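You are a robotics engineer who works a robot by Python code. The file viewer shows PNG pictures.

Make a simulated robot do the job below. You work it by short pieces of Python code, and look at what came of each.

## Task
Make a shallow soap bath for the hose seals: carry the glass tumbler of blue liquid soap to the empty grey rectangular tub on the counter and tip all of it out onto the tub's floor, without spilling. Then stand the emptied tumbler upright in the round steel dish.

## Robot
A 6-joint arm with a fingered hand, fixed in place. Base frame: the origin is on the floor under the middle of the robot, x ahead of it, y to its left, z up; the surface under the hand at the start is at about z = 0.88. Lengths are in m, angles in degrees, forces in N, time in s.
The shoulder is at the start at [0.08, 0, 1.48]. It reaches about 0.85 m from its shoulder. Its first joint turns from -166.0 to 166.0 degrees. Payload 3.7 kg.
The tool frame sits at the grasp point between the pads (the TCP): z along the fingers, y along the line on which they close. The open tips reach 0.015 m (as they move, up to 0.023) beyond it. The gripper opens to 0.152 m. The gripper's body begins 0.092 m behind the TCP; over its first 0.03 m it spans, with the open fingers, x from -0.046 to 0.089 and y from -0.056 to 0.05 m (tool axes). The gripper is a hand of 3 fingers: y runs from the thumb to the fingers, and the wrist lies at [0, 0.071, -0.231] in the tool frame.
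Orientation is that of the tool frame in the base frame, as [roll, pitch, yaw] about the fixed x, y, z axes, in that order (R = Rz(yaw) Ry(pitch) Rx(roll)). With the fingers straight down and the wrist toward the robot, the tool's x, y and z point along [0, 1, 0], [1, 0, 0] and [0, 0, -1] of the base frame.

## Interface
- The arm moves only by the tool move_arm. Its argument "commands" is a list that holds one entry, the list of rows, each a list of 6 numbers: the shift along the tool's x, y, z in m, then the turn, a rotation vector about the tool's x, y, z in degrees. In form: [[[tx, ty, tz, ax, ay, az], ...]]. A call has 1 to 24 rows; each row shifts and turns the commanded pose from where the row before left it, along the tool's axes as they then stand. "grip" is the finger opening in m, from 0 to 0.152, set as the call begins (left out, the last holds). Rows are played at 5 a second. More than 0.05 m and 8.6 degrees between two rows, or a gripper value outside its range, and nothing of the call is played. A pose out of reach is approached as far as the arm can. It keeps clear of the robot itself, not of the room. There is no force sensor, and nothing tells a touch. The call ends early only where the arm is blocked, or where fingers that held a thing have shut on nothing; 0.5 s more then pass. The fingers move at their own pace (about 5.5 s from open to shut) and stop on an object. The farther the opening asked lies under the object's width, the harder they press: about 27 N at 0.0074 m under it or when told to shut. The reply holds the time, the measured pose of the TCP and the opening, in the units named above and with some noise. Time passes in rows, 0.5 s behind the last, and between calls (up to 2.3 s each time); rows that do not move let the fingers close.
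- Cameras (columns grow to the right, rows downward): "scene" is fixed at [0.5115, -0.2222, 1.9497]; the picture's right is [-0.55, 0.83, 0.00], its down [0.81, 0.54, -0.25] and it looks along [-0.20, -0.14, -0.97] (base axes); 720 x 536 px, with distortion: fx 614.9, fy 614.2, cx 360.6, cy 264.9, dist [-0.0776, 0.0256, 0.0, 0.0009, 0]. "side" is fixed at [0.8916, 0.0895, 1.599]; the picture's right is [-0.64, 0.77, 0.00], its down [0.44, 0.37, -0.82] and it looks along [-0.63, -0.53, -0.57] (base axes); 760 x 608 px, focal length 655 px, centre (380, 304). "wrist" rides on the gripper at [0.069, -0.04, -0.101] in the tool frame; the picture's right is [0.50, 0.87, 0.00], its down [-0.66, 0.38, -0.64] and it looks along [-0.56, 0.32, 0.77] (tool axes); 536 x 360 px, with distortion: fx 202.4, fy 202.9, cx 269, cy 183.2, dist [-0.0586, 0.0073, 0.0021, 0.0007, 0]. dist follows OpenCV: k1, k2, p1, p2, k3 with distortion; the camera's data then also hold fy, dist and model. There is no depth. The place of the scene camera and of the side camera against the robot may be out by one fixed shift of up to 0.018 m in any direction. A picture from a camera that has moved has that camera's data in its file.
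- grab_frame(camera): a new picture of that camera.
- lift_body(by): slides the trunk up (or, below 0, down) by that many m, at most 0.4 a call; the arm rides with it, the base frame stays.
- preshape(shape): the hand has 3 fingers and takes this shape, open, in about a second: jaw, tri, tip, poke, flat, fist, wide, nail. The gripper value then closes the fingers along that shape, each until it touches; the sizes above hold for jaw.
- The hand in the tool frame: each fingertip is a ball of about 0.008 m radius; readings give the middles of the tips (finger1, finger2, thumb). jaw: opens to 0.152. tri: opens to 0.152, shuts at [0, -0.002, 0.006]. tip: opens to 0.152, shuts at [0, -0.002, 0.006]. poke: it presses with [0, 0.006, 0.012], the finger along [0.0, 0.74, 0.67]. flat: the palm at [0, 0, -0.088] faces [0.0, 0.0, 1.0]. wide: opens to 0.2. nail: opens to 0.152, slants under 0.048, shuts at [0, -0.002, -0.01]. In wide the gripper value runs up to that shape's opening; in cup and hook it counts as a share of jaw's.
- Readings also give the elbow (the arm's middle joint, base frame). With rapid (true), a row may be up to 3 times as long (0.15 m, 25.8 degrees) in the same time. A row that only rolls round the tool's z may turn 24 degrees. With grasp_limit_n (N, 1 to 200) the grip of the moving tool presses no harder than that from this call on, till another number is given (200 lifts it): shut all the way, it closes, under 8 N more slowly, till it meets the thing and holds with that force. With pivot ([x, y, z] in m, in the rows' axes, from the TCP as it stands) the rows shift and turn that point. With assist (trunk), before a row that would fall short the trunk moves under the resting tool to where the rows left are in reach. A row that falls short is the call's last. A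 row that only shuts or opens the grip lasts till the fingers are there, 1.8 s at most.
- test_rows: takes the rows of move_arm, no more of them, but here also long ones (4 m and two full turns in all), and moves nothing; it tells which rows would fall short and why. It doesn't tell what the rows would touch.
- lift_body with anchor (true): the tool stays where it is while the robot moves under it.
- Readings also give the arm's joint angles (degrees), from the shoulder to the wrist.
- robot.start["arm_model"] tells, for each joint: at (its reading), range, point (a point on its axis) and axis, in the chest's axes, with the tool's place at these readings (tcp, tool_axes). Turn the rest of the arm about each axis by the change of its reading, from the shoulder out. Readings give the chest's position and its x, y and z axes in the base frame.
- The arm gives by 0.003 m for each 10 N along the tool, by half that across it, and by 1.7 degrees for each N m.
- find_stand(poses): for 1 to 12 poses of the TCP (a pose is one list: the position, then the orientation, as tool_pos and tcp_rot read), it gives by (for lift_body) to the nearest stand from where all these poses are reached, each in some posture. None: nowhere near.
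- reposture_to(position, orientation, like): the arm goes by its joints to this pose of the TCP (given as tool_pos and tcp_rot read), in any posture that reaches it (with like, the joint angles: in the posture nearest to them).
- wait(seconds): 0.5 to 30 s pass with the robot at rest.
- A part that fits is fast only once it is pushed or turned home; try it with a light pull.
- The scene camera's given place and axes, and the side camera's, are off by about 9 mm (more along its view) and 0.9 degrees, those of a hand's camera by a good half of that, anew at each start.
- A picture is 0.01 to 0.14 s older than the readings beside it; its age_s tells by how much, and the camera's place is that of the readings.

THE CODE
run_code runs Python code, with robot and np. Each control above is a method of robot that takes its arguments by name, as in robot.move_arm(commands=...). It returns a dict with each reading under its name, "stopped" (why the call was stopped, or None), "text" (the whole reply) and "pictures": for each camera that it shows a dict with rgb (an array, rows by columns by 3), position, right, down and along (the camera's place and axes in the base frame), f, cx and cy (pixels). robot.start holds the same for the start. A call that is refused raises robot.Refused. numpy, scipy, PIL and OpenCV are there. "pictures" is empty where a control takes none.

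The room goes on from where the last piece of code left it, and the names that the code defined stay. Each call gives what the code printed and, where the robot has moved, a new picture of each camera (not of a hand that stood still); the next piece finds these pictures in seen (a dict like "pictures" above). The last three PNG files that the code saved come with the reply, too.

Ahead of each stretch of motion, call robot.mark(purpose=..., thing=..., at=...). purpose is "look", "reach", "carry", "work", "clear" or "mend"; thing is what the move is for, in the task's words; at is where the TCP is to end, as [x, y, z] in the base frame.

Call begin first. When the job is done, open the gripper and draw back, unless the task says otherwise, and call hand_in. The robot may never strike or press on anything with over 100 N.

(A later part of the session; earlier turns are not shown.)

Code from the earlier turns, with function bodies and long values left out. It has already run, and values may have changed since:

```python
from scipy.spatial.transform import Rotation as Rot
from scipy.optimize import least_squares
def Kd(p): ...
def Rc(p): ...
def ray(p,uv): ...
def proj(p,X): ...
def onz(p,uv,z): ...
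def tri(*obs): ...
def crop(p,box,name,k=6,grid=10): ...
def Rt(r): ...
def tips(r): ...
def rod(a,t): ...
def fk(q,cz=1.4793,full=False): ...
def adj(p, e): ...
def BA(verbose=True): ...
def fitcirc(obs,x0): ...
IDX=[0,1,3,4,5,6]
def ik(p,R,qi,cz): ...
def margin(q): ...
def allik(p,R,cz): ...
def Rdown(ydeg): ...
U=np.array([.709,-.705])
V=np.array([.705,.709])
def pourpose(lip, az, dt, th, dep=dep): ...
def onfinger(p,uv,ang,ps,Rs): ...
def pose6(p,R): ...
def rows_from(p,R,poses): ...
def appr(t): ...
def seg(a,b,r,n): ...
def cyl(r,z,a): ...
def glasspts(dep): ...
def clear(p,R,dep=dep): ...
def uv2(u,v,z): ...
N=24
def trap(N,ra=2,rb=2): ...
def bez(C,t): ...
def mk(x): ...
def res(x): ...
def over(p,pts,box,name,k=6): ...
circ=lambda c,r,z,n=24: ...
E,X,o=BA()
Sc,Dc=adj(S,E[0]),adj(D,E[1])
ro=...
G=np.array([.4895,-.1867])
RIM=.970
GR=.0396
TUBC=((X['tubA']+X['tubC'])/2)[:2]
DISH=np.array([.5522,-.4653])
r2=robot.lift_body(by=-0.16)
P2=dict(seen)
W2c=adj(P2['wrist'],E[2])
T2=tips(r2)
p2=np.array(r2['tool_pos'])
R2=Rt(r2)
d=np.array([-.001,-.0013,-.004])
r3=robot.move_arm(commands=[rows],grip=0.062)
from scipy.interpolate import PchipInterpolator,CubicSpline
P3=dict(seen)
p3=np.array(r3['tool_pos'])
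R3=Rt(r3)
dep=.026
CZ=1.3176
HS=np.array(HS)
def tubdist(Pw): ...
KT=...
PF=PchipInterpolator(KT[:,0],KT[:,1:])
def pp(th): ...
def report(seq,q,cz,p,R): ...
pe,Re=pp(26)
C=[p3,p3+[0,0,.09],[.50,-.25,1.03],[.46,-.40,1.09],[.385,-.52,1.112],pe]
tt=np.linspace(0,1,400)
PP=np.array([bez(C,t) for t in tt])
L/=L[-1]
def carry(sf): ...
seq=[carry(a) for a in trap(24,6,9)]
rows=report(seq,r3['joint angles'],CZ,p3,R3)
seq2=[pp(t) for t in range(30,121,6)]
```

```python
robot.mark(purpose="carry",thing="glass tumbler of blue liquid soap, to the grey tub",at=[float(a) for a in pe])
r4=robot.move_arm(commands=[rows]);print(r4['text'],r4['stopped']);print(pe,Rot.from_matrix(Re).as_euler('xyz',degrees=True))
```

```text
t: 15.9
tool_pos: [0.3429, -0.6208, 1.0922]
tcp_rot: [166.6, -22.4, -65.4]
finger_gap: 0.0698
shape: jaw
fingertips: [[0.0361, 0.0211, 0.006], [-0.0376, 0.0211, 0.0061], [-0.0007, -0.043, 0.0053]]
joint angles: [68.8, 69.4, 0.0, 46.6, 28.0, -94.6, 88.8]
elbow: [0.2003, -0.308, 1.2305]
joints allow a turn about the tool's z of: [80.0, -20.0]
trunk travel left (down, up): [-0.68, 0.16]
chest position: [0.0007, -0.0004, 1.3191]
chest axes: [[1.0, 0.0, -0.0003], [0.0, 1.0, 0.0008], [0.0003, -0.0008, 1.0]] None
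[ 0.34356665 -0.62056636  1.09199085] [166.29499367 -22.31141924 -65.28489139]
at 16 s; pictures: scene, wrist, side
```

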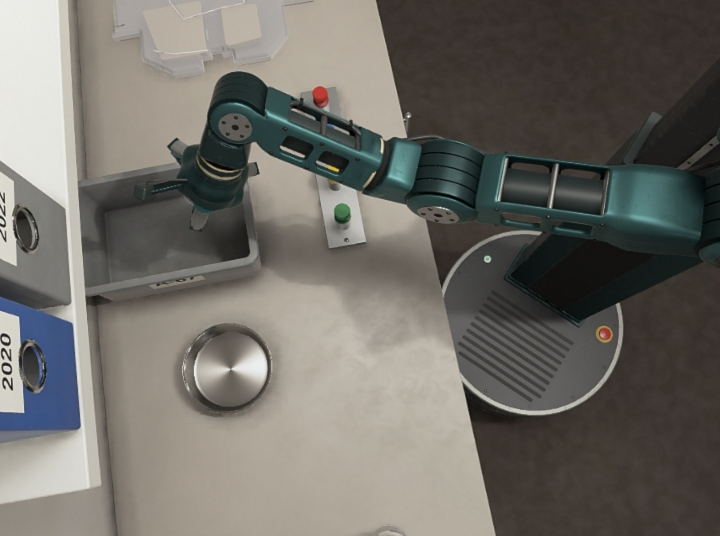

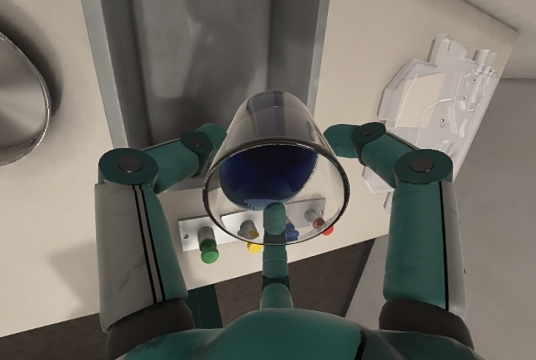

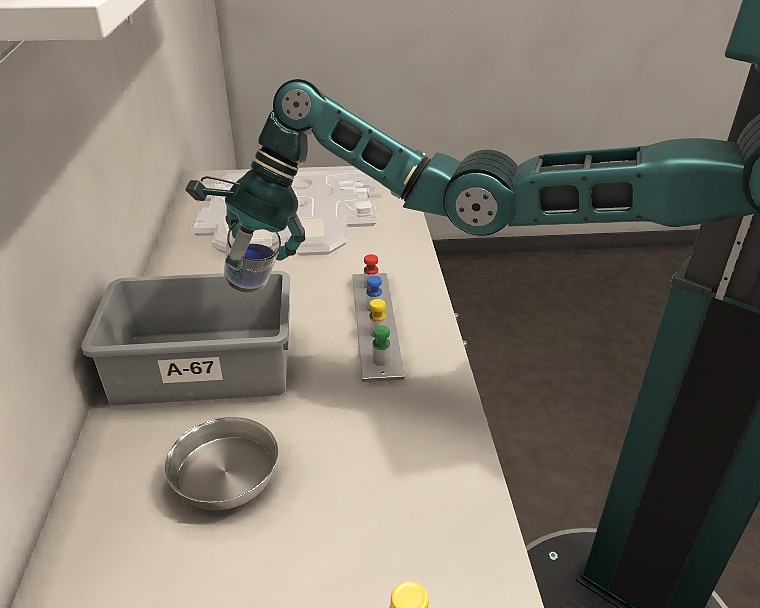

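```python
v=np.array([.8,1.6,2.2,2.4,2.4,2.3,2.1,1.9,1.7,1.5,1.3,1.2,1.1,1.1,1.1,1.1,1.1,1.1,1.1,1.1,1.1,1.1,.9,.6]);th=26+np.cumsum(v)*34/v.sum()
seq=[pp(t) for t in th]
rows=rows_from(pe,Re,seq);t_=robot.test_rows(commands=[rows])['text'];print(t_)
assert t_.startswith('every row')
robot.mark(purpose="work",thing="tip the blue liquid soap out of the tumbler onto the tub's floor",at=[float(a) for a in pp(118)[0]])
r5=robot.move_arm(commands=[rows]);print(r5['text'],r5['stopped']);cp,cR=seq[-1];print(cp)
print(list(r5['pictures']))
```

```text
every row is in reach
fingertips at the last pose, as now bent (base frame): [[0.412, -0.724, 1.094], [0.372, -0.698, 1.039], [0.445, -0.687, 1.04]]
t: 21.1
tool_pos: [0.4091, -0.699, 1.0613]
tcp_rot: [139.3, -48.7, -33.2]
finger_gap: 0.0699
shape: jaw
fingertips: [[0.0361, 0.0211, 0.006], [-0.0376, 0.0211, 0.0061], [-0.0007, -0.043, 0.0053]]
joint angles: [65.3, 61.4, 0.0, 40.9, 26.5, -60.8, 53.9]
elbow: [0.2133, -0.2847, 1.1855]
joints allow a turn about the tool's z of: [80.0, -30.0]
trunk travel left (down, up): [-0.68, 0.16]
chest position: [0.0008, -0.0005, 1.3191]
chest axes: [[1.0, 0.0, -0.0004], [0.0, 1.0, 0.0009], [0.0004, -0.0009, 1.0]] None
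[ 0.40976442 -0.6981945   1.06045716]
[]
at 21 s; pictures: scene, wrist, side
```

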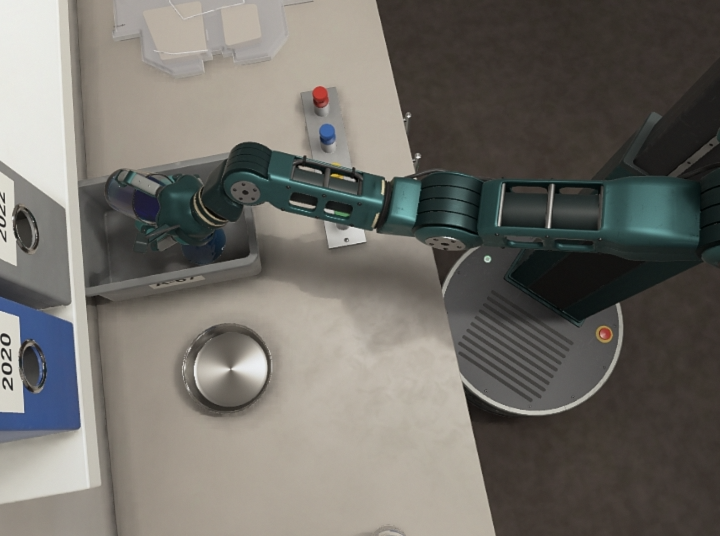

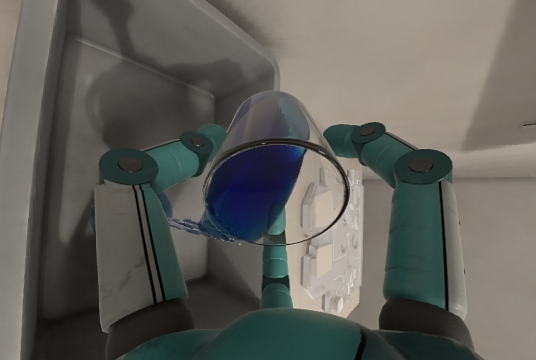

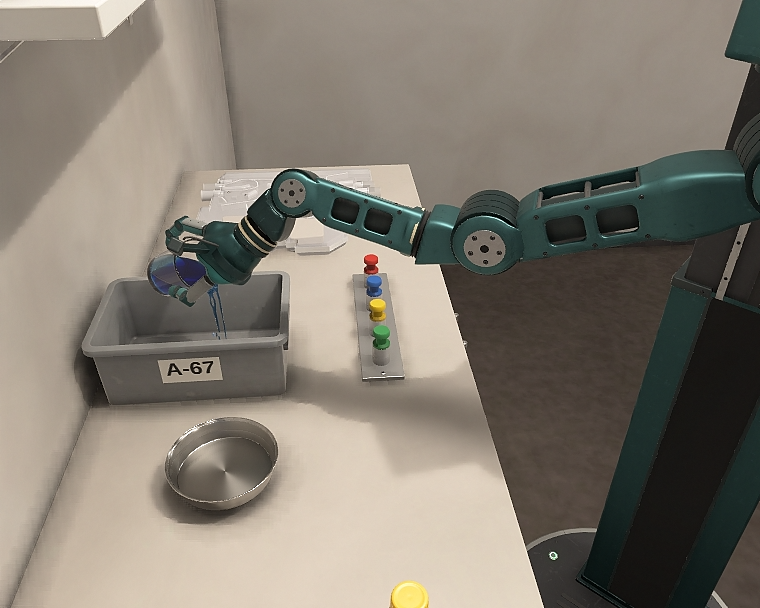

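```python
seq=[pp(60+26*t) for t in trap(24,1,1)]
rows=rows_from(cp,cR,seq)
r6=robot.move_arm(commands=[rows]);print(r6['text'],r6['stopped']);cp,cR=seq[-1];print(cp)
```

```text
t: 28.7
tool_pos: [0.4222, -0.6982, 1.0647]
tcp_rot: [98.0, -60.0, 12.7]
finger_gap: 0.0699
shape: jaw
fingertips: [[0.0361, 0.0211, 0.006], [-0.0376, 0.0211, 0.0061], [-0.0007, -0.043, 0.0053]]
joint angles: [67.5, 48.7, 0.0, 48.0, 48.5, -43.8, 15.6]
elbow: [0.1866, -0.2565, 1.1183]
joints allow a turn about the tool's z of: [60.0, -130.0]
trunk travel left (down, up): [-0.68, 0.16]
chest position: [0.0007, -0.0002, 1.3191]
chest axes: [[1.0, 0.0, -0.0003], [0.0, 1.0, 0.0006], [0.0003, -0.0006, 1.0]] None
[ 0.42284552 -0.6963656   1.06347896]
at 29 s; pictures: scene, wrist, side
```

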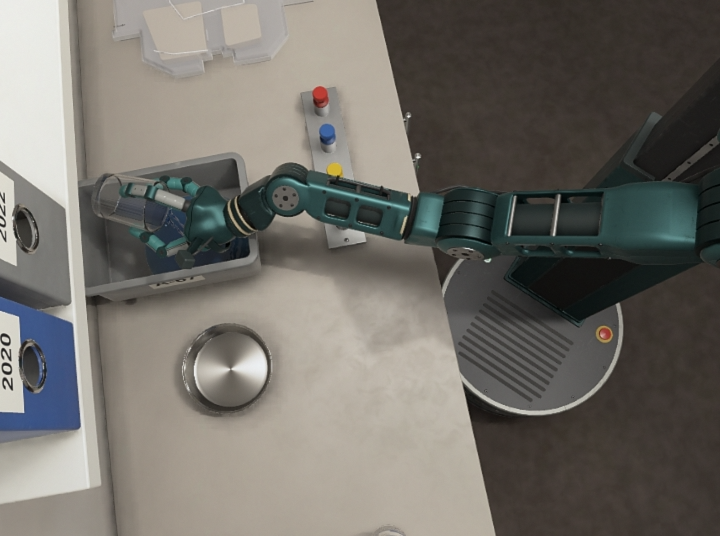

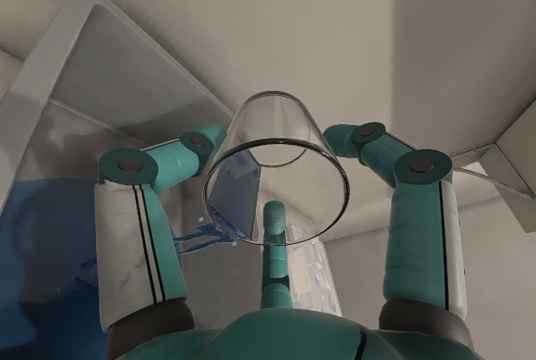

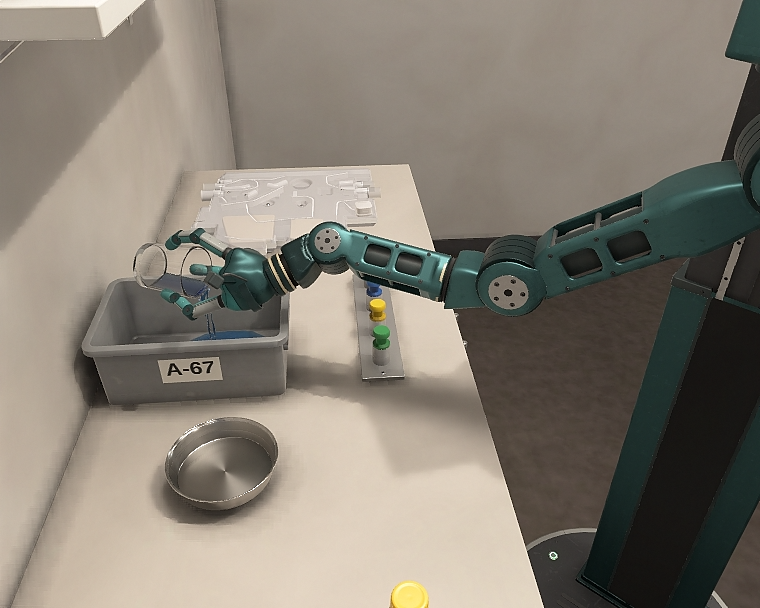

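```python
seq=[pp(86+29*t) for t in trap(15,2,2)]
rows=rows_from(cp,cR,seq)+[[0.]*6]*9
r7=robot.move_arm(commands=[rows]);print(r7['text'],r7['stopped']);cp,cR=seq[-1];print(cp)
```

```text
t: 36.1
tool_pos: [0.4076, -0.6703, 1.1224]
tcp_rot: [46.5, -51.7, 58.6]
finger_gap: 0.0699
shape: jaw
fingertips: [[0.0361, 0.0211, 0.006], [-0.0376, 0.0211, 0.0061], [-0.0007, -0.043, 0.0053]]
joint angles: [68.8, 43.3, 0.0, 46.0, 94.8, -34.8, -42.6]
elbow: [0.1742, -0.242, 1.0963]
joints allow a turn about the tool's z of: [20.0, -130.0]
trunk travel left (down, up): [-0.68, 0.16]
chest position: [0.0006, -0.0002, 1.3191]
chest axes: [[1.0, 0.0, -0.0003], [0.0, 1.0, 0.0006], [0.0003, -0.0006, 1.0]] None
[ 0.41020108 -0.67000756  1.12246564]
at 36 s; pictures: scene, wrist, side
```

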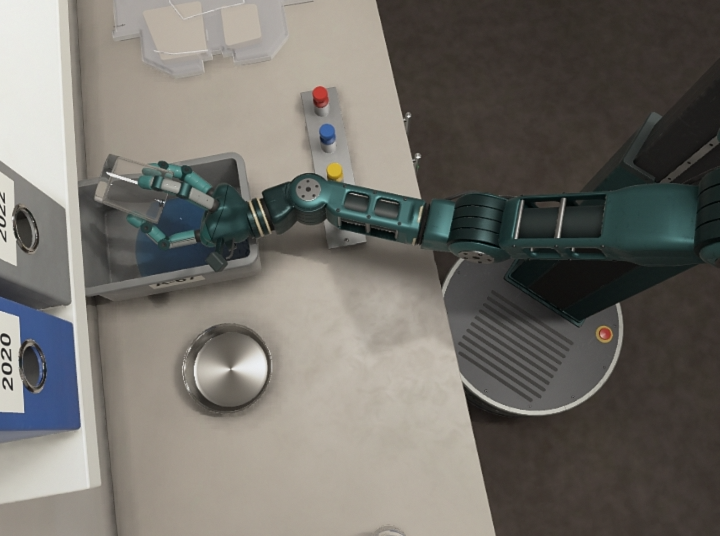

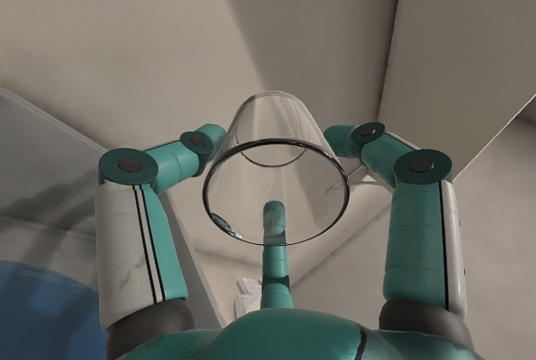

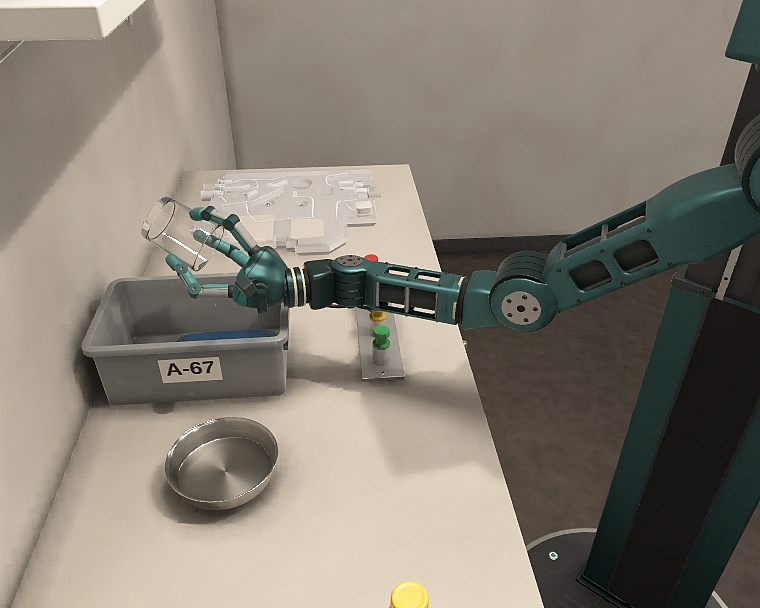

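```python
crop(seen['wrist'],(170,80,380,270),'a.png',5)
r8=robot.wait(seconds=1.5);print(r8['text'])
w=robot.grab_frame(camera='wrist')['pictures']['wrist'];d_=robot.grab_frame(camera='side')['pictures']['side']
crop(w,(170,80,380,270),'b.png',5);crop(d_,(70,180,330,430),'c.png',4)
```

```text
t: 37.7
tool_pos: [0.4076, -0.6703, 1.1224]
tcp_rot: [46.5, -51.7, 58.6]
finger_gap: 0.0699
shape: jaw
fingertips: [[0.0361, 0.0211, 0.006], [-0.0376, 0.0211, 0.0061], [-0.0007, -0.043, 0.0053]]
joint angles: [68.8, 43.3, 0.0, 46.0, 94.8, -34.8, -42.6]
elbow: [0.1742, -0.242, 1.0963]
trunk travel left (down, up): [-0.68, 0.16]
chest position: [0.0006, -0.0002, 1.3191]
chest axes: [[1.0, 0.0, -0.0003], [0.0, 1.0, 0.0006], [0.0003, -0.0006, 1.0]]
at 38 s; pictures: scene, wrist, side, a.png, b.png, c.png
```

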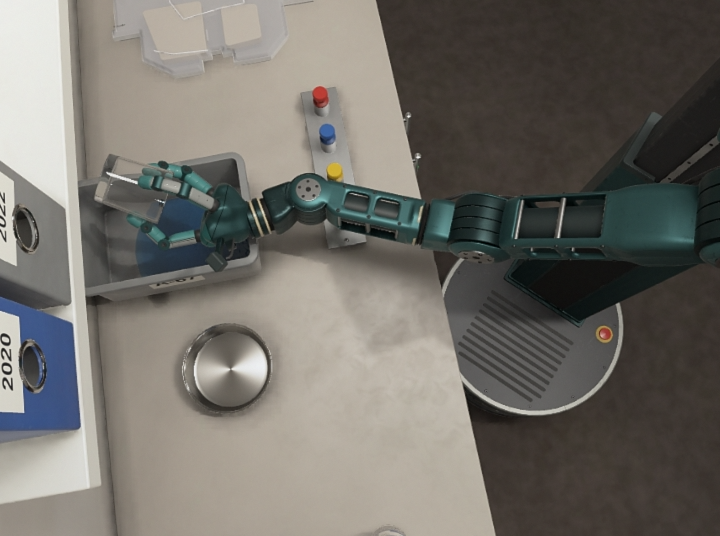

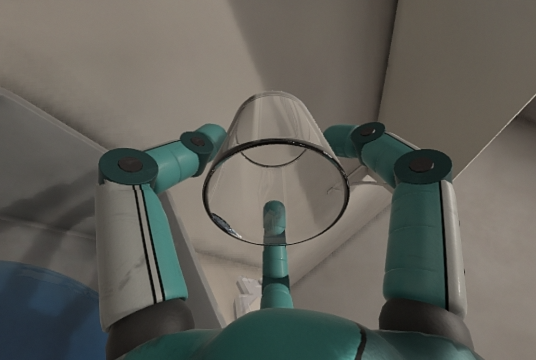

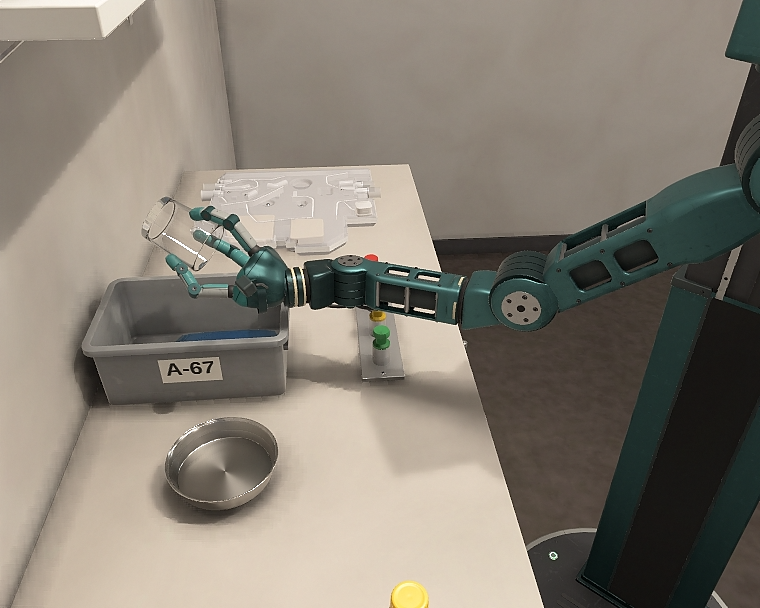

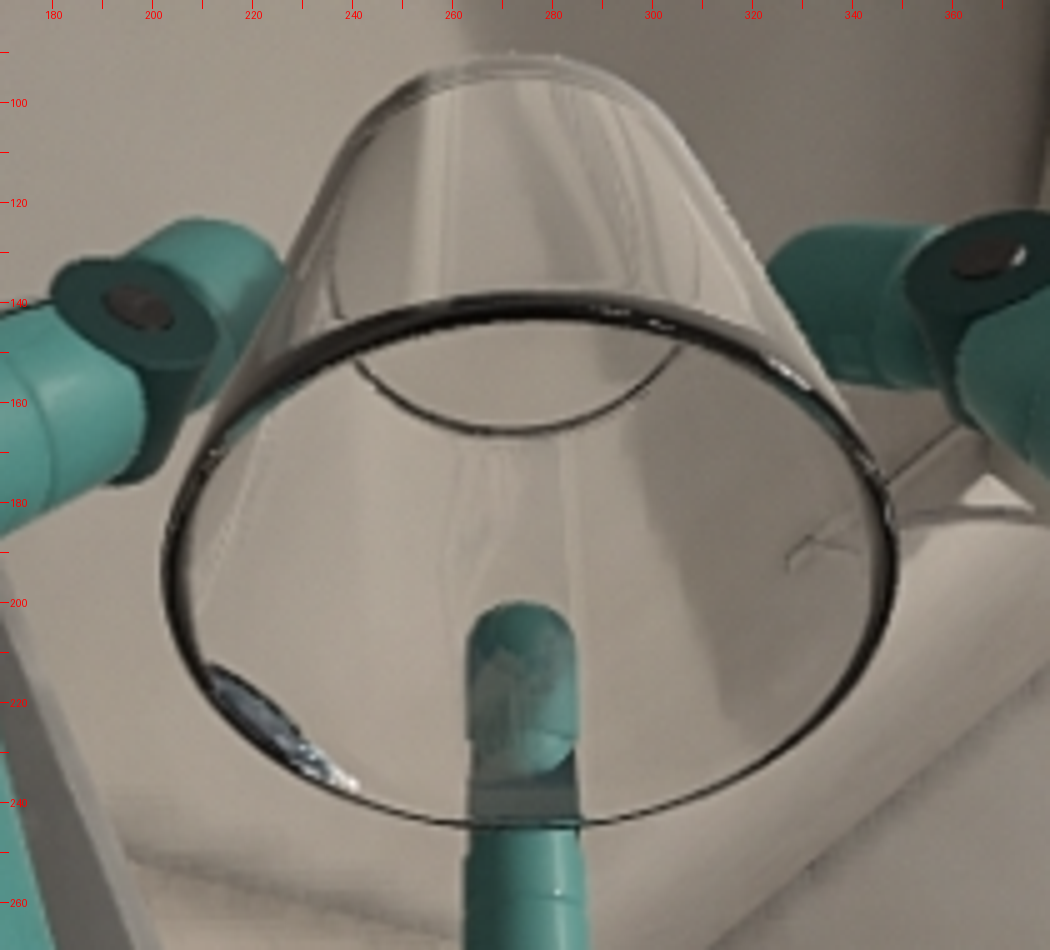

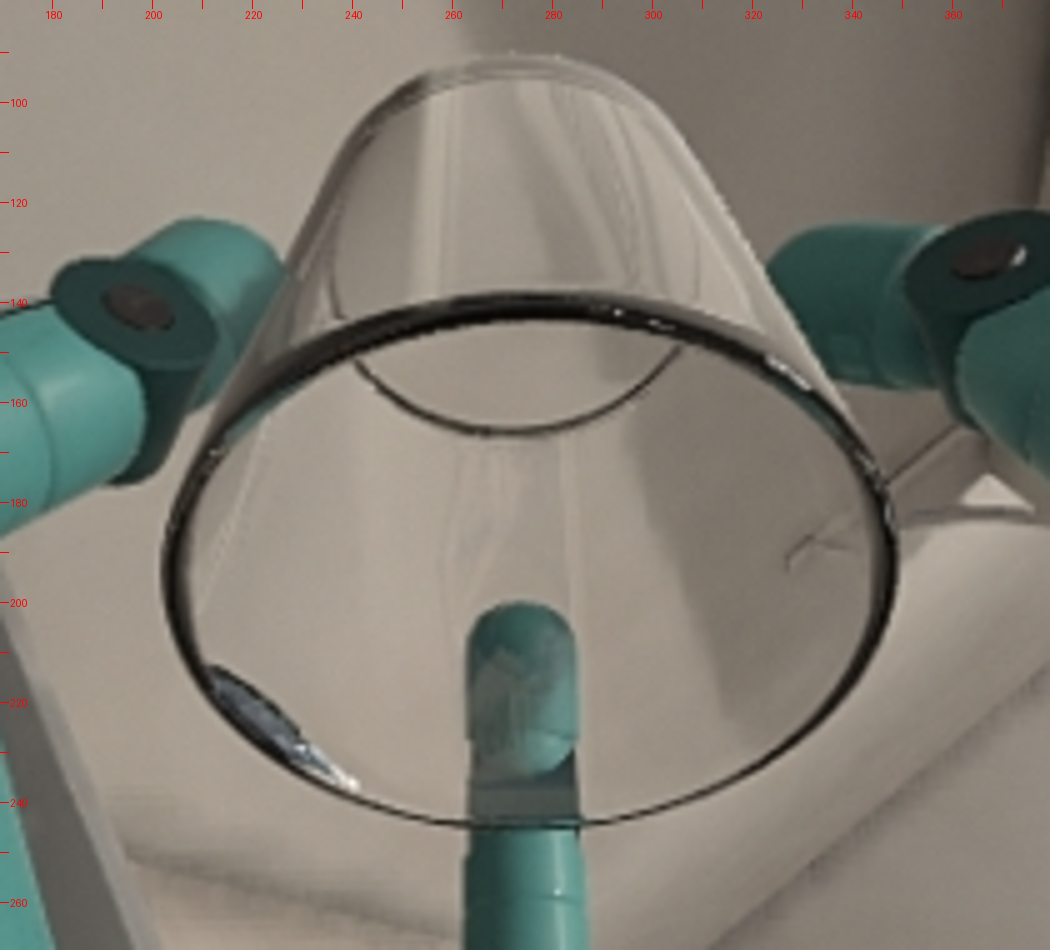

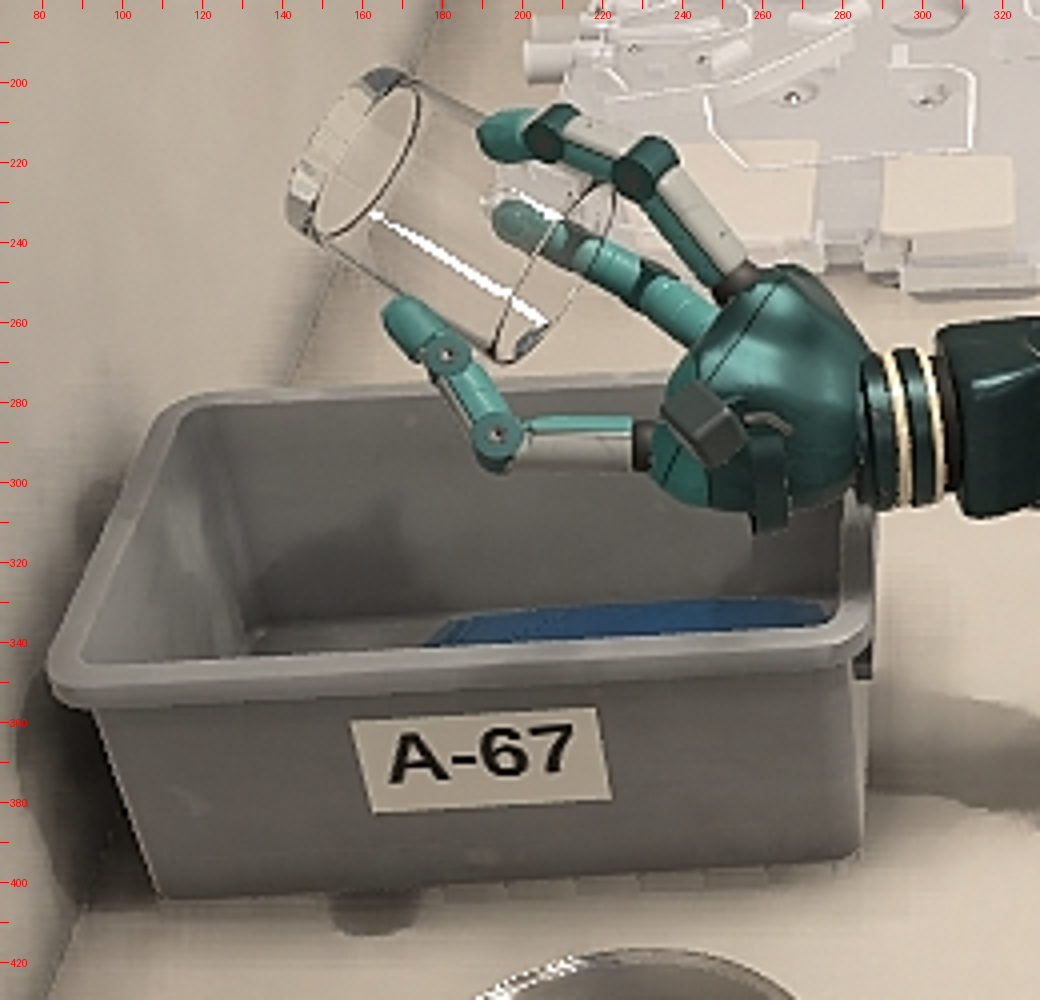

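```python
CZ=1.3191
qa,_=ik(cp,cR,r8['joint angles'],CZ)
pd=np.r_[DISH,1.035];Rd=Rdown(150)
qb,_=ik(pd,Rd,[46,71,0,32,12,-64,162],CZ)
ts=np.r_[0,trap(24,3,4)]
def res(x):
    Q=mk(x);F=[fk(q,CZ) for q in Q];r=[]
    for i in range(1,N+1):
        dt_=ts[i]-ts[i-1];p,R=F[i]
        w=np.degrees(Rot.from_matrix(F[i-1][1].T@R).as_rotvec())
        r+=list((p-F[i-1][0])*300/np.sqrt(dt_*N));r+=list(w/np.sqrt(dt_*N));r+=list((Q[i]-Q[i-1])*.4/np.sqrt(dt_*N))
        r.append(20*max(0,np.linalg.norm(w)-8.2));r.append(5*max(0,-110-Q[i][5]));r.append(5*max(0,32-Q[i][3]))
        c=clear(p,R,dep);r.append(2000*max(0,min(.035,.02+.002*i)-c[0]));r.append(2000*max(0,.035-c[1]))
    return r
o=least_squares(res,np.ravel([(qa+(qb-qa)*t)[IDX] for t in (.2,.4,.6,.8)]),max_nfev=40)
seq=[fk(q,CZ) for q in mk(o.x)][1:]
rows=report(seq,qa,CZ,cp,cR)
print(robot.test_rows(commands=[rows])['text'])
```

```text
[ 0.414 -0.67   1.121] th 113.8 [ 69.  43.  47.  92. -35. -39.]  clr [0.022 0.102] w 0.582 lip [-0.022  0.006  1.075] 0.003 1.4
[ 0.42  -0.669  1.12 ] th 111.3 [ 68.  43.  48.  87. -36. -32.]  clr [0.026 0.098] w 0.579 lip [-0.02   0.012  1.073] 0.006 2.9
[ 0.428 -0.667  1.117] th 107.5 [ 68.  43.  51.  81. -37. -22.]  clr [0.032 0.092] w 0.575 lip [-0.018  0.022  1.071] 0.009 4.7
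[ 0.438 -0.663  1.114] th 102.4 [ 67.  42.  55.  75. -39.  -8.]  clr [0.041 0.085] w 0.568 lip [-0.017  0.036  1.07 ] 0.011 6.7
[ 0.447 -0.657  1.111] th 97.1 [ 66.  42.  58.  69. -41.   5.]  clr [0.051 0.079] w 0.561 lip [-0.017  0.052  1.069] 0.012 7.1
[ 0.458 -0.65   1.108] th 91.7 [ 65.  42.  61.  65. -44.  17.]  clr [0.061 0.074] w 0.555 lip [-0.017  0.068  1.07 ] 0.013 7.2
[ 0.469 -0.643  1.106] th 86.2 [ 64.  43.  63.  61. -46.  28.]  clr [0.062 0.072] w 0.551 lip [-0.017  0.085  1.071] 0.013 7.2
[ 0.481 -0.636  1.104] th 80.7 [ 63.  44.  65.  58. -48.  39.]  clr [0.052 0.067] w 0.548 lip [-0.016  0.102  1.074] 0.014 7.0
[ 0.493 -0.629  1.103] th 75.2 [ 62.  45.  65.  55. -50.  49.]  clr [0.046 0.056] w 0.548 lip [-0.014  0.118  1.076] 0.014 6.8
[ 0.505 -0.622  1.101] th 69.6 [ 61.  47.  64.  52. -52.  58.]  clr [0.045 0.048] w 0.549 lip [-0.012  0.133  1.079] 0.014 6.6
[ 0.516 -0.615  1.099] th 63.9 [ 59.  49.  63.  49. -53.  67.]  clr [0.044 0.042] w 0.552 lip [-0.01   0.148  1.082] 0.013 6.5
[ 0.526 -0.607  1.097] th 58.2 [ 58.  52.  61.  46. -55.  75.]  clr [0.047 0.037] w 0.555 lip [-0.009  0.163  1.085] 0.013 6.5
[ 0.534 -0.598  1.094] th 52.4 [ 57.  54.  59.  42. -57.  84.]  clr [0.054 0.035] w 0.559 lip [-0.009  0.176  1.087] 0.013 6.6
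[ 0.541 -0.587  1.09 ] th 46.5 [ 55.  56.  58.  39. -58.  93.]  clr [0.064 0.035] w 0.563 lip [-0.011  0.19   1.088] 0.013 6.8
[ 0.545 -0.575  1.085] th 40.5 [ 54.  58.  56.  35. -59. 102.]  clr [0.073 0.037] w 0.566 lip [-0.014  0.203  1.088] 0.014 7.1
[ 0.548 -0.561  1.079] th 34.6 [ 53.  60.  54.  31. -61. 111.]  clr [0.084 0.04 ] w 0.569 lip [-0.018  0.216  1.087] 0.015 7.4
[ 0.549 -0.546  1.072] th 28.7 [ 51.  61.  53.  27. -62. 121.]  clr [0.08  0.046] w 0.572 lip [-0.024  0.228  1.085] 0.017 7.7
[ 0.55  -0.53   1.065] th 22.9 [ 50.  62.  51.  22. -63. 130.]  clr [0.077 0.055] w 0.575 lip [-0.029  0.241  1.081] 0.018 8.0
[ 0.551 -0.513  1.057] th 17.2 [ 49.  63.  49.  19. -64. 140.]  clr [0.077 0.068] w 0.578 lip [-0.035  0.253  1.076] 0.019 8.1
[ 0.553 -0.497  1.048] th 11.6 [ 48.  65.  46.  15. -65. 149.]  clr [0.079 0.083] w 0.583 lip [-0.04   0.265  1.071] 0.019 8.1
[ 0.553 -0.484  1.042] th 7.1 [ 47.  66.  43.  13. -65. 155.]  clr [0.081 0.095] w 0.588 lip [-0.044  0.273  1.067] 0.014 6.3
[ 0.553 -0.475  1.038] th 3.6 [ 47.  68.  39.  12. -66. 159.]  clr [0.084 0.103] w 0.592 lip [-0.047  0.279  1.063] 0.01 4.5
[ 0.553 -0.468  1.036] th 1.2 [ 46.  69.  36.  12. -66. 162.]  clr [0.087 0.107] w 0.595 lip [-0.049  0.282  1.062] 0.007 2.9
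[ 0.552 -0.465  1.035] th 0.0 [ 46.  70.  34.  11. -66. 163.]  clr [0.088 0.109] w 0.597 lip [-0.051  0.284  1.061] 0.003 1.4
every row is in reach
fingertips at the last pose, as now bent (base frame): [[0.515, -0.487, 1.029], [0.552, -0.424, 1.029], [0.589, -0.488, 1.031]]
at 38 s; pictures: scene, wrist, side
```

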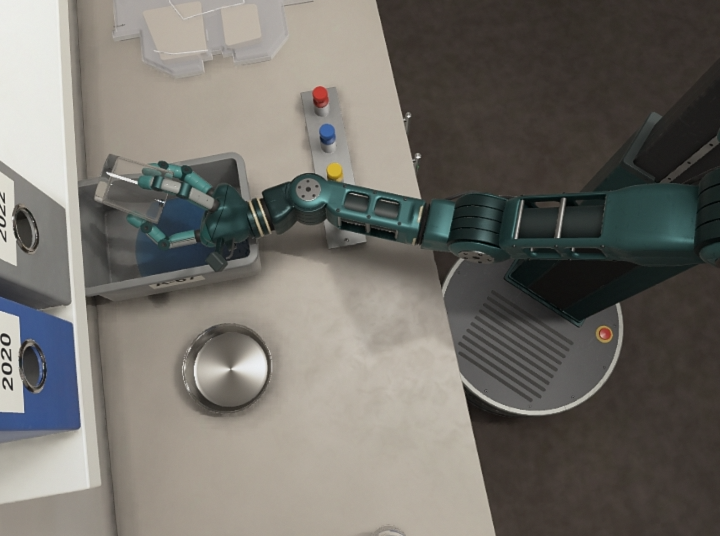

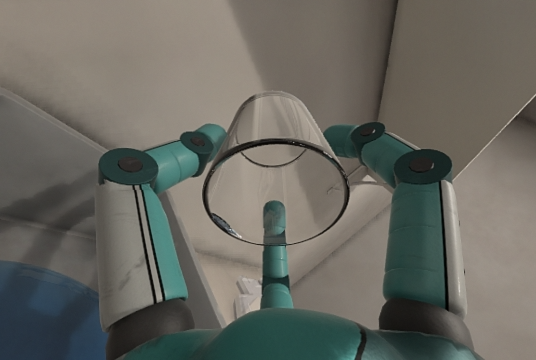

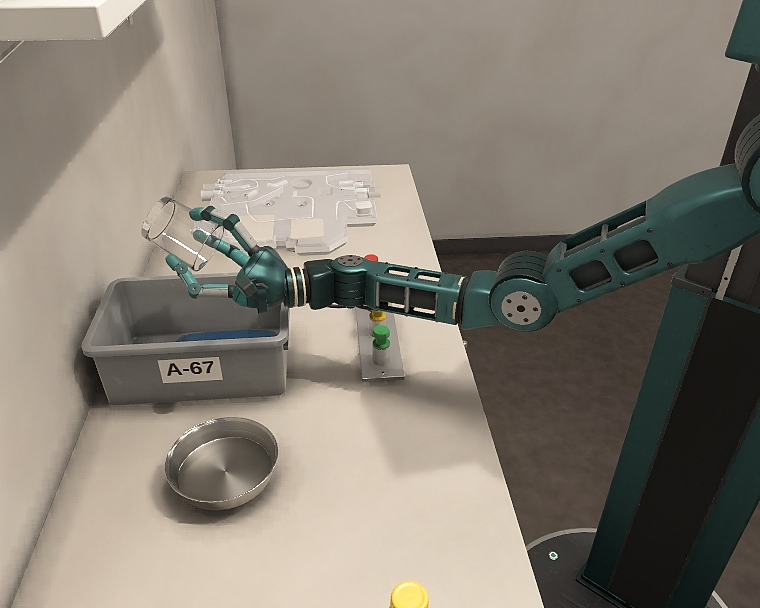

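```python
res0=res
def res1(x):
    r=res0(x)
    for q in mk(x)[1:]:
        p,R=fk(q,CZ);lip=p+R@cyl(GR,-dep,210);th=np.degrees(np.arccos(min(1,-R[2,2])))
        r.append(1000*max(0,(lip[:2]-TUBC)@V-np.interp(th,[0,50,70,90],[.6,.14,.07,.035])))
    return r
o=least_squares(res1,o.x,max_nfev=40)
seq=[fk(q,CZ) for q in mk(o.x)][1:]
rows=report(seq,qa,CZ,cp,cR)
t_=robot.test_rows(commands=[rows])['text'];print(t_)
umax=max((((np.r_[HS[:,:3],glasspts(dep)[:,:3]]@R.T+p)[:,:2]-TUBC)@U).max() for p,R in seq);print(umax)
assert t_.startswith('every row') and min(min(clear(p,R,dep)) for p,R in seq)>.019 and umax<.12 and max(np.linalg.norm(r[3:]) for r in rows)<8.6
robot.mark(purpose="carry",thing="emptied tumbler, to stand upright in the round steel dish",at=[float(DISH[0]),float(DISH[1]),0.95])
r9=robot.move_arm(commands=[rows]);print(r9['text'],r9['stopped']);cp,cR=seq[-1]
```

```text
[ 0.412 -0.67   1.122] th 113.8 [ 68.  43.  47.  92. -34. -39.]  clr [0.022 0.103] w 0.581 lip [-0.023  0.005  1.075] 0.002 1.5
[ 0.415 -0.671  1.12 ] th 111.4 [ 68.  43.  49.  88. -34. -31.]  clr [0.026 0.101] w 0.578 lip [-0.022  0.009  1.074] 0.003 3.0
[ 0.418 -0.672  1.118] th 107.7 [ 68.  42.  52.  82. -35. -20.]  clr [0.032 0.098] w 0.573 lip [-0.021  0.013  1.072] 0.004 4.5
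[ 0.421 -0.673  1.115] th 102.4 [ 67.  42.  55.  73. -36.  -6.]  clr [0.042 0.096] w 0.567 lip [-0.021  0.019  1.071] 0.005 6.3
[ 0.425 -0.674  1.112] th 96.8 [ 67.  42.  58.  65. -38.   8.]  clr [0.053 0.093] w 0.561 lip [-0.02   0.025  1.071] 0.005 6.5
[ 0.429 -0.673  1.11 ] th 90.9 [ 66.  43.  61.  58. -41.  22.]  clr [0.065 0.089] w 0.556 lip [-0.02   0.033  1.071] 0.005 6.6
[ 0.435 -0.67   1.107] th 84.9 [ 65.  44.  63.  51. -43.  35.]  clr [0.074 0.087] w 0.551 lip [-0.02   0.042  1.072] 0.006 6.8
[ 0.441 -0.666  1.106] th 78.7 [ 64.  45.  65.  44. -47.  48.]  clr [0.083 0.084] w 0.547 lip [-0.021  0.053  1.075] 0.008 6.8
[ 0.448 -0.659  1.105] th 72.7 [ 63.  47.  66.  39. -50.  60.]  clr [0.077 0.081] w 0.544 lip [-0.022  0.066  1.078] 0.01 6.9
[ 0.456 -0.65   1.105] th 66.7 [ 61.  49.  67.  33. -53.  71.]  clr [0.07  0.073] w 0.542 lip [-0.023  0.082  1.083] 0.012 6.9
[ 0.466 -0.639  1.106] th 60.8 [ 59.  50.  67.  29. -56.  81.]  clr [0.064 0.06 ] w 0.542 lip [-0.024  0.099  1.088] 0.015 6.8
[ 0.476 -0.625  1.106] th 55.1 [ 57.  52.  67.  25. -59.  91.]  clr [0.059 0.048] w 0.543 lip [-0.025  0.118  1.093] 0.017 6.8
[ 0.486 -0.61   1.105] th 49.4 [ 56.  55.  66.  22. -62. 100.]  clr [0.061 0.039] w 0.545 lip [-0.027  0.138  1.097] 0.018 6.7
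[ 0.497 -0.594  1.103] th 43.8 [ 54.  57.  64.  19. -64. 108.]  clr [0.064 0.035] w 0.549 lip [-0.028  0.158  1.1  ] 0.019 6.7
[ 0.507 -0.578  1.1  ] th 38.3 [ 52.  59.  62.  17. -65. 116.]  clr [0.07  0.035] w 0.554 lip [-0.03   0.178  1.101] 0.02 6.6
[ 0.516 -0.562  1.094] th 32.7 [ 51.  61.  59.  15. -67. 124.]  clr [0.081 0.037] w 0.56 lip [-0.032  0.197  1.1  ] 0.02 6.7
[ 0.524 -0.545  1.087] th 27.2 [ 50.  62.  56.  13. -67. 131.]  clr [0.09  0.039] w 0.566 lip [-0.035  0.214  1.097] 0.019 6.7
[ 0.53  -0.53   1.077] th 21.7 [ 49.  64.  52.  12. -68. 138.]  clr [0.083 0.044] w 0.573 lip [-0.038  0.229  1.091] 0.019 6.8
[ 0.536 -0.514  1.066] th 16.1 [ 48.  66.  48.  11. -68. 144.]  clr [0.078 0.054] w 0.58 lip [-0.041  0.243  1.084] 0.02 6.8
[ 0.54  -0.499  1.055] th 10.7 [ 47.  67.  43.  11. -67. 151.]  clr [0.077 0.07 ] w 0.587 lip [-0.044  0.256  1.075] 0.02 6.9
[ 0.544 -0.486  1.046] th 6.3 [ 47.  68.  40.  11. -67. 156.]  clr [0.079 0.085] w 0.591 lip [-0.047  0.266  1.069] 0.016 5.4
[ 0.548 -0.476  1.04 ] th 3.2 [ 47.  69.  37.  11. -66. 159.]  clr [0.082 0.097] w 0.594 lip [-0.049  0.274  1.064] 0.012 4.0
[ 0.55  -0.469  1.036] th 1.0 [ 46.  70.  35.  11. -66. 161.]  clr [0.085 0.105] w 0.596 lip [-0.05   0.28   1.062] 0.008 2.6
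[ 0.552 -0.465  1.035] th 0.0 [ 46.  70.  34.  11. -66. 163.]  clr [0.088 0.109] w 0.597 lip [-0.051  0.284  1.061] 0.004 1.3
every row is in reach
fingertips at the last pose, as now bent (base frame): [[0.515, -0.487, 1.029], [0.551, -0.423, 1.029], [0.588, -0.487, 1.03]]
0.07386500438111053
t: 42.9
tool_pos: [0.5514, -0.4646, 1.0351]
tcp_rot: [-179.8, -0.2, -119.8]
finger_gap: 0.0699
shape: jaw
fingertips: [[0.0361, 0.0211, 0.006], [-0.0376, 0.0211, 0.0061], [-0.0007, -0.043, 0.0053]]
joint angles: [46.3, 69.1, 0.0, 36.5, 11.3, -67.0, 162.7]
elbow: [0.3105, -0.2398, 1.2292]
joints allow a turn about the tool's z of: [0.0, -20.0]
trunk travel left (down, up): [-0.68, 0.16]
chest position: [0.0008, 0.0001, 1.3191]
chest axes: [[1.0, 0.0, -0.0004], [0.0, 1.0, 0.0004], [0.0004, -0.0004, 1.0]] None
at 43 s; pictures: scene, wrist, side
```

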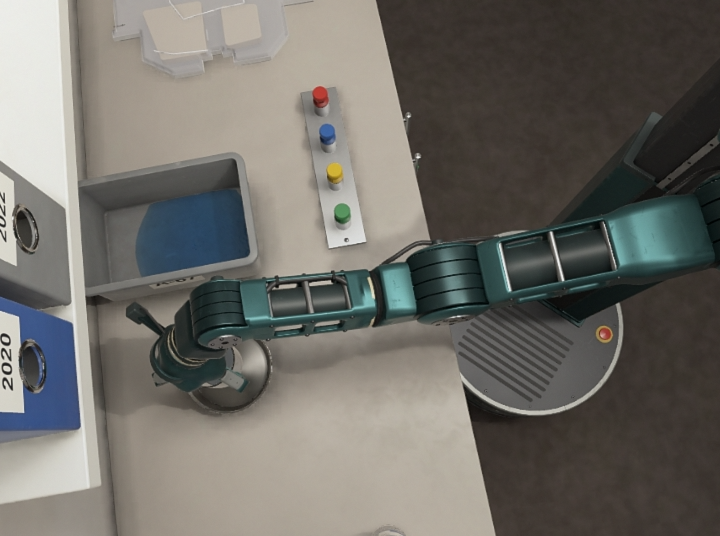

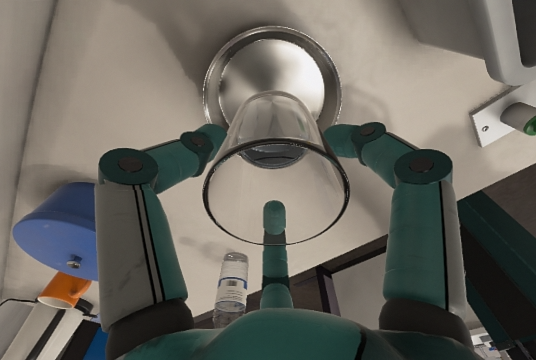

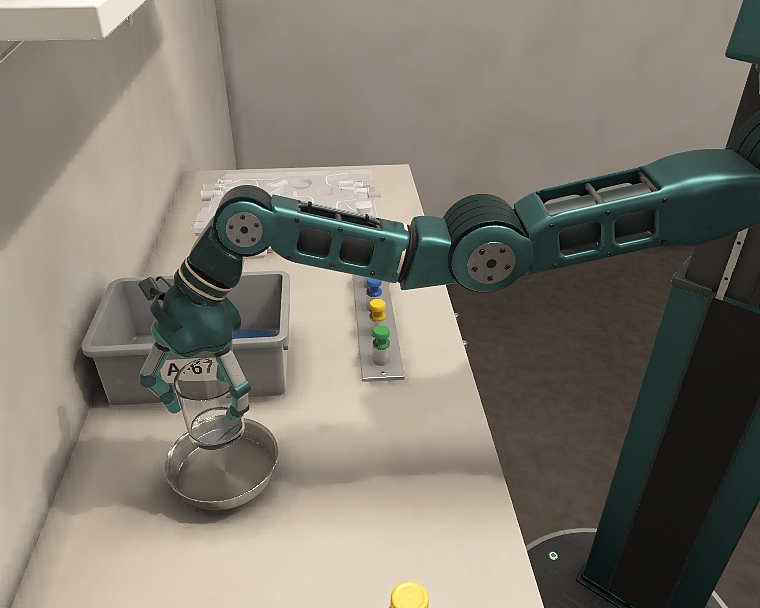

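```python
P9=dict(seen);W9c=adj(P9['wrist'],E[2]);p9=np.array(r9['tool_pos'])
over(W9c,np.r_[circ(DISH,.0752,.9216),[np.r_[DISH,.891]]],(180,10,370,260),'a.png',5)
over(adj(P9['side'],E[1]),np.r_[circ(p9,GR,p9[2]+.026,12),circ(p9,.034,p9[2]-.064,12),tips(r9)],(130,340,300,530),'b.png',6)
crop(W9c,(456,80,536,160),'c.png',8)
print(proj(W9c,[X['screw'],X['pl1'],X['pl2']]))
```

```text
[[485.4675203  127.6961089 ]
 [473.18623847 113.9760843 ]
 [482.58097173 146.50805282]]
at 43 s; pictures: a.png, b.png, c.png
```

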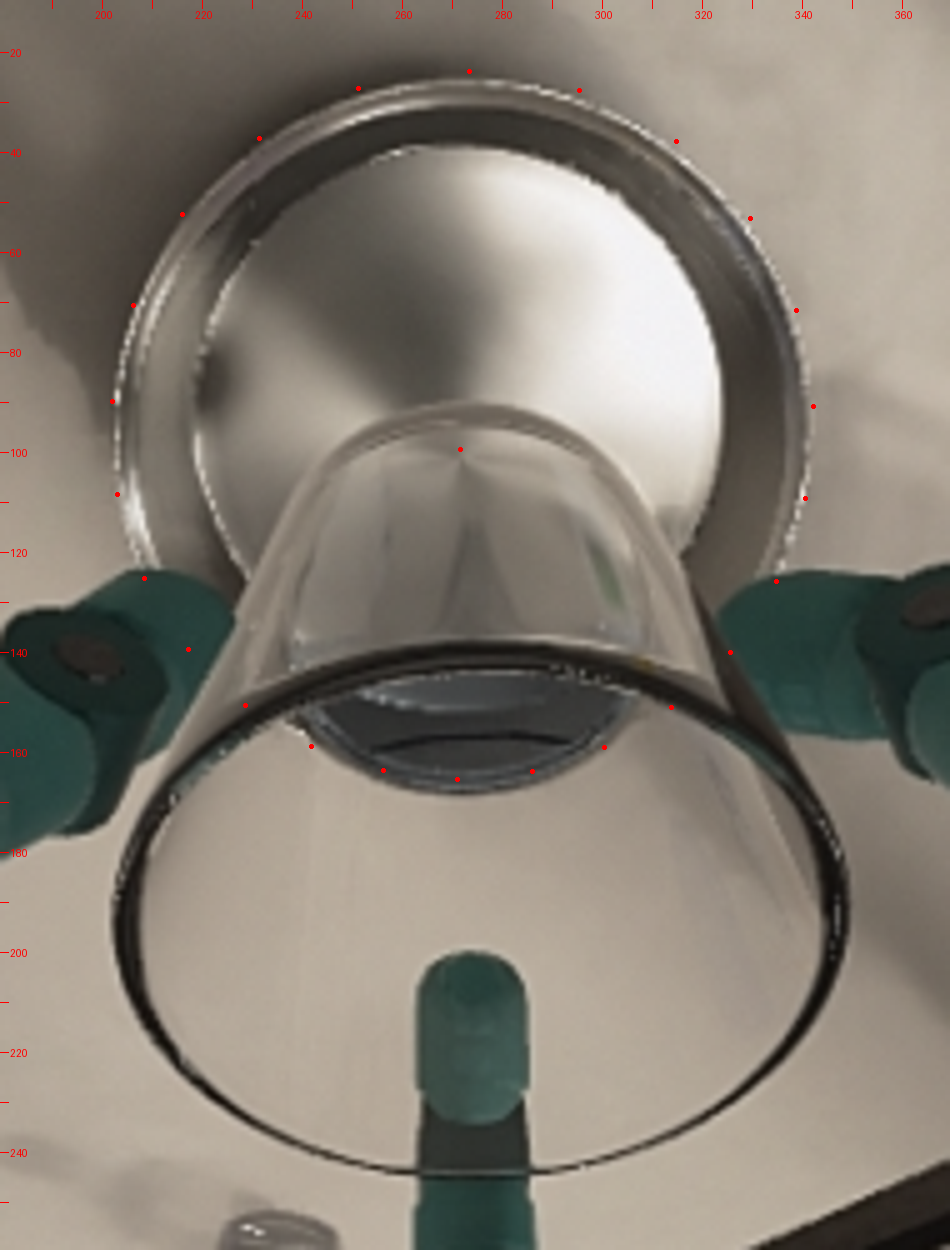

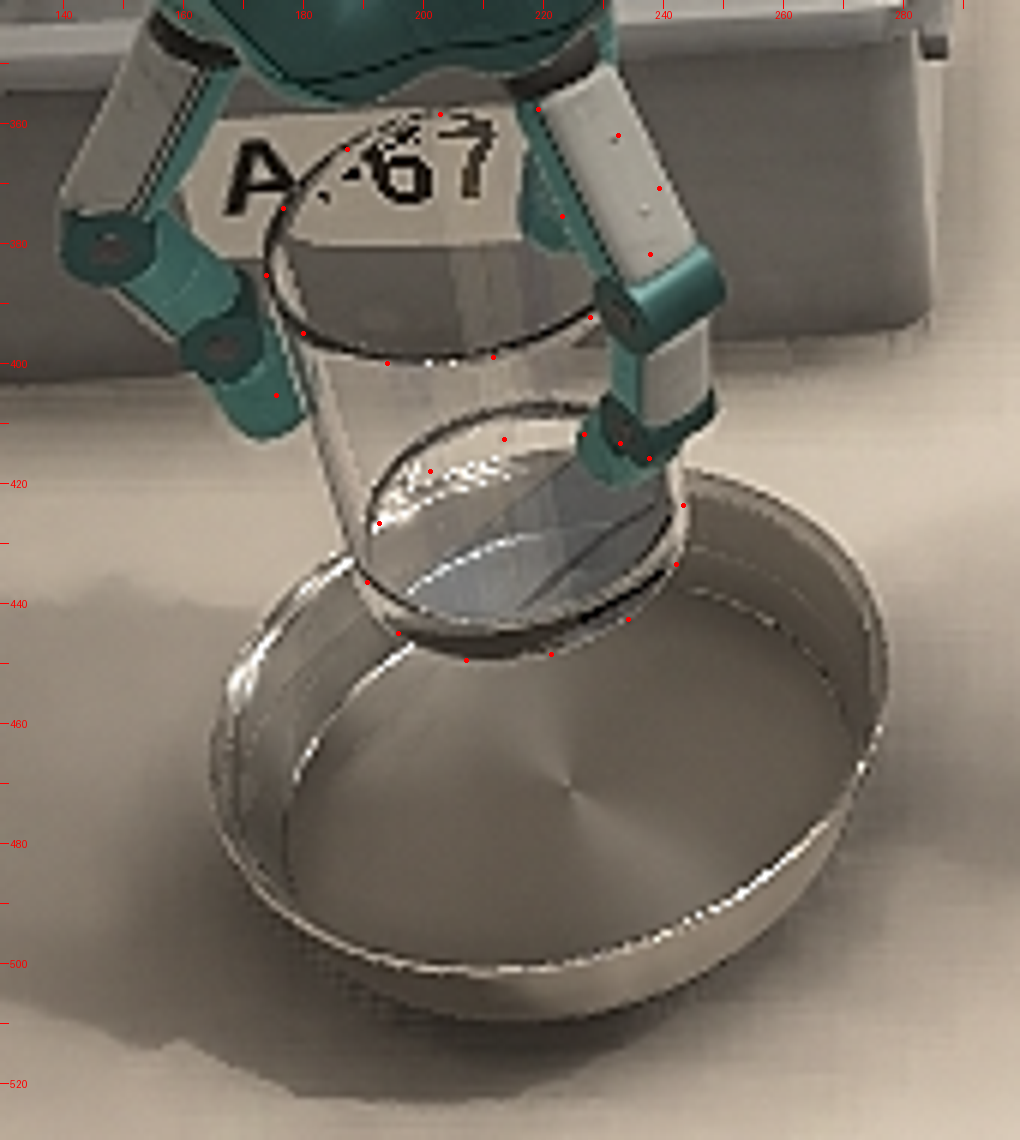

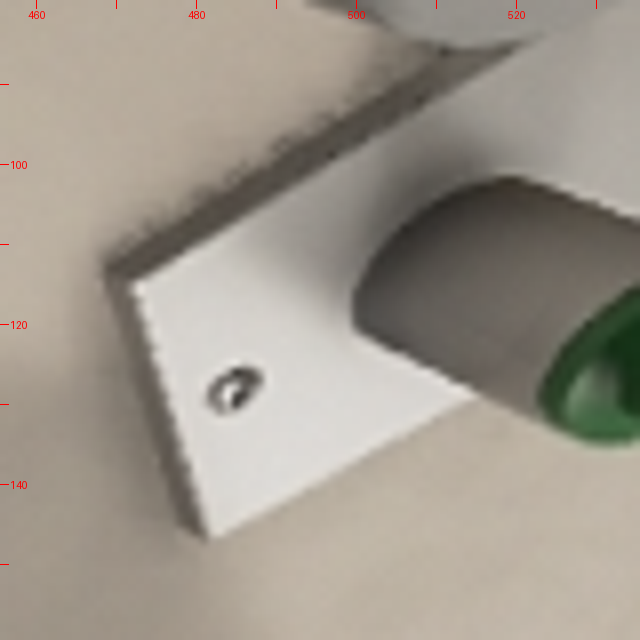

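```python
for t in (.003,.004,.005,.006): print(t,proj(W9c,X['pl1']-[0,0,t])-proj(W9c,X['pl1']))
print(tri((Sc,(230.5,369)),(Dc,(224.5,471)),(W9c,(272,101))))
print(fitcirc([(Dc,[(177,482),(233,436.5),(190,453),(268,452)]),(W9c,[(218.5,95),(324,92),(271,38)])],[.55,-.46,.89,.06]))
print([(z,np.linalg.norm(onz(Dc,(216,509.5),z)[:2]-DISH).round(4)) for z in (.878,.881,.885,.889)])
r10=robot.lift_body(by=-0.073);print(r10['text'],r10['stopped'])
```

```text
0.003 [[-1.69189458 -0.85413806]]
0.004 [[-2.24992235 -1.13561919]]
0.005 [[-2.80502054 -1.4155059 ]]
0.006 [[-3.3572121  -1.69381084]]
(array([ 0.552 , -0.4647,  0.8931]), [0.0006, 0.0007, 0.0006])
(array([ 0.5524, -0.4645,  0.8936,  0.0633]), np.float64(0.001))
[(0.878, np.float64(0.0529)), (0.881, np.float64(0.0551)), (0.885, np.float64(0.0582)), (0.889, np.float64(0.0612))]
t: 44.4
tool_pos: [0.5517, -0.4665, 0.9641]
tcp_rot: [-179.7, -0.3, -119.8]
finger_gap: 0.0699
shape: jaw
fingertips: [[0.0361, 0.0211, 0.006], [-0.0376, 0.0211, 0.0061], [-0.0007, -0.043, 0.0053]]
joint angles: [46.3, 69.2, 0.0, 36.3, 11.4, -66.8, 162.6]
elbow: [0.311, -0.2383, 1.1588]
trunk travel left (down, up): [-0.607, 0.233]
chest position: [-0.0002, -0.0002, 1.246]
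chest axes: [[1.0, 0.0, -0.0003], [0.0, 1.0, 0.0004], [0.0003, -0.0004, 1.0]] None
at 44 s; pictures: scene, wrist, side
```

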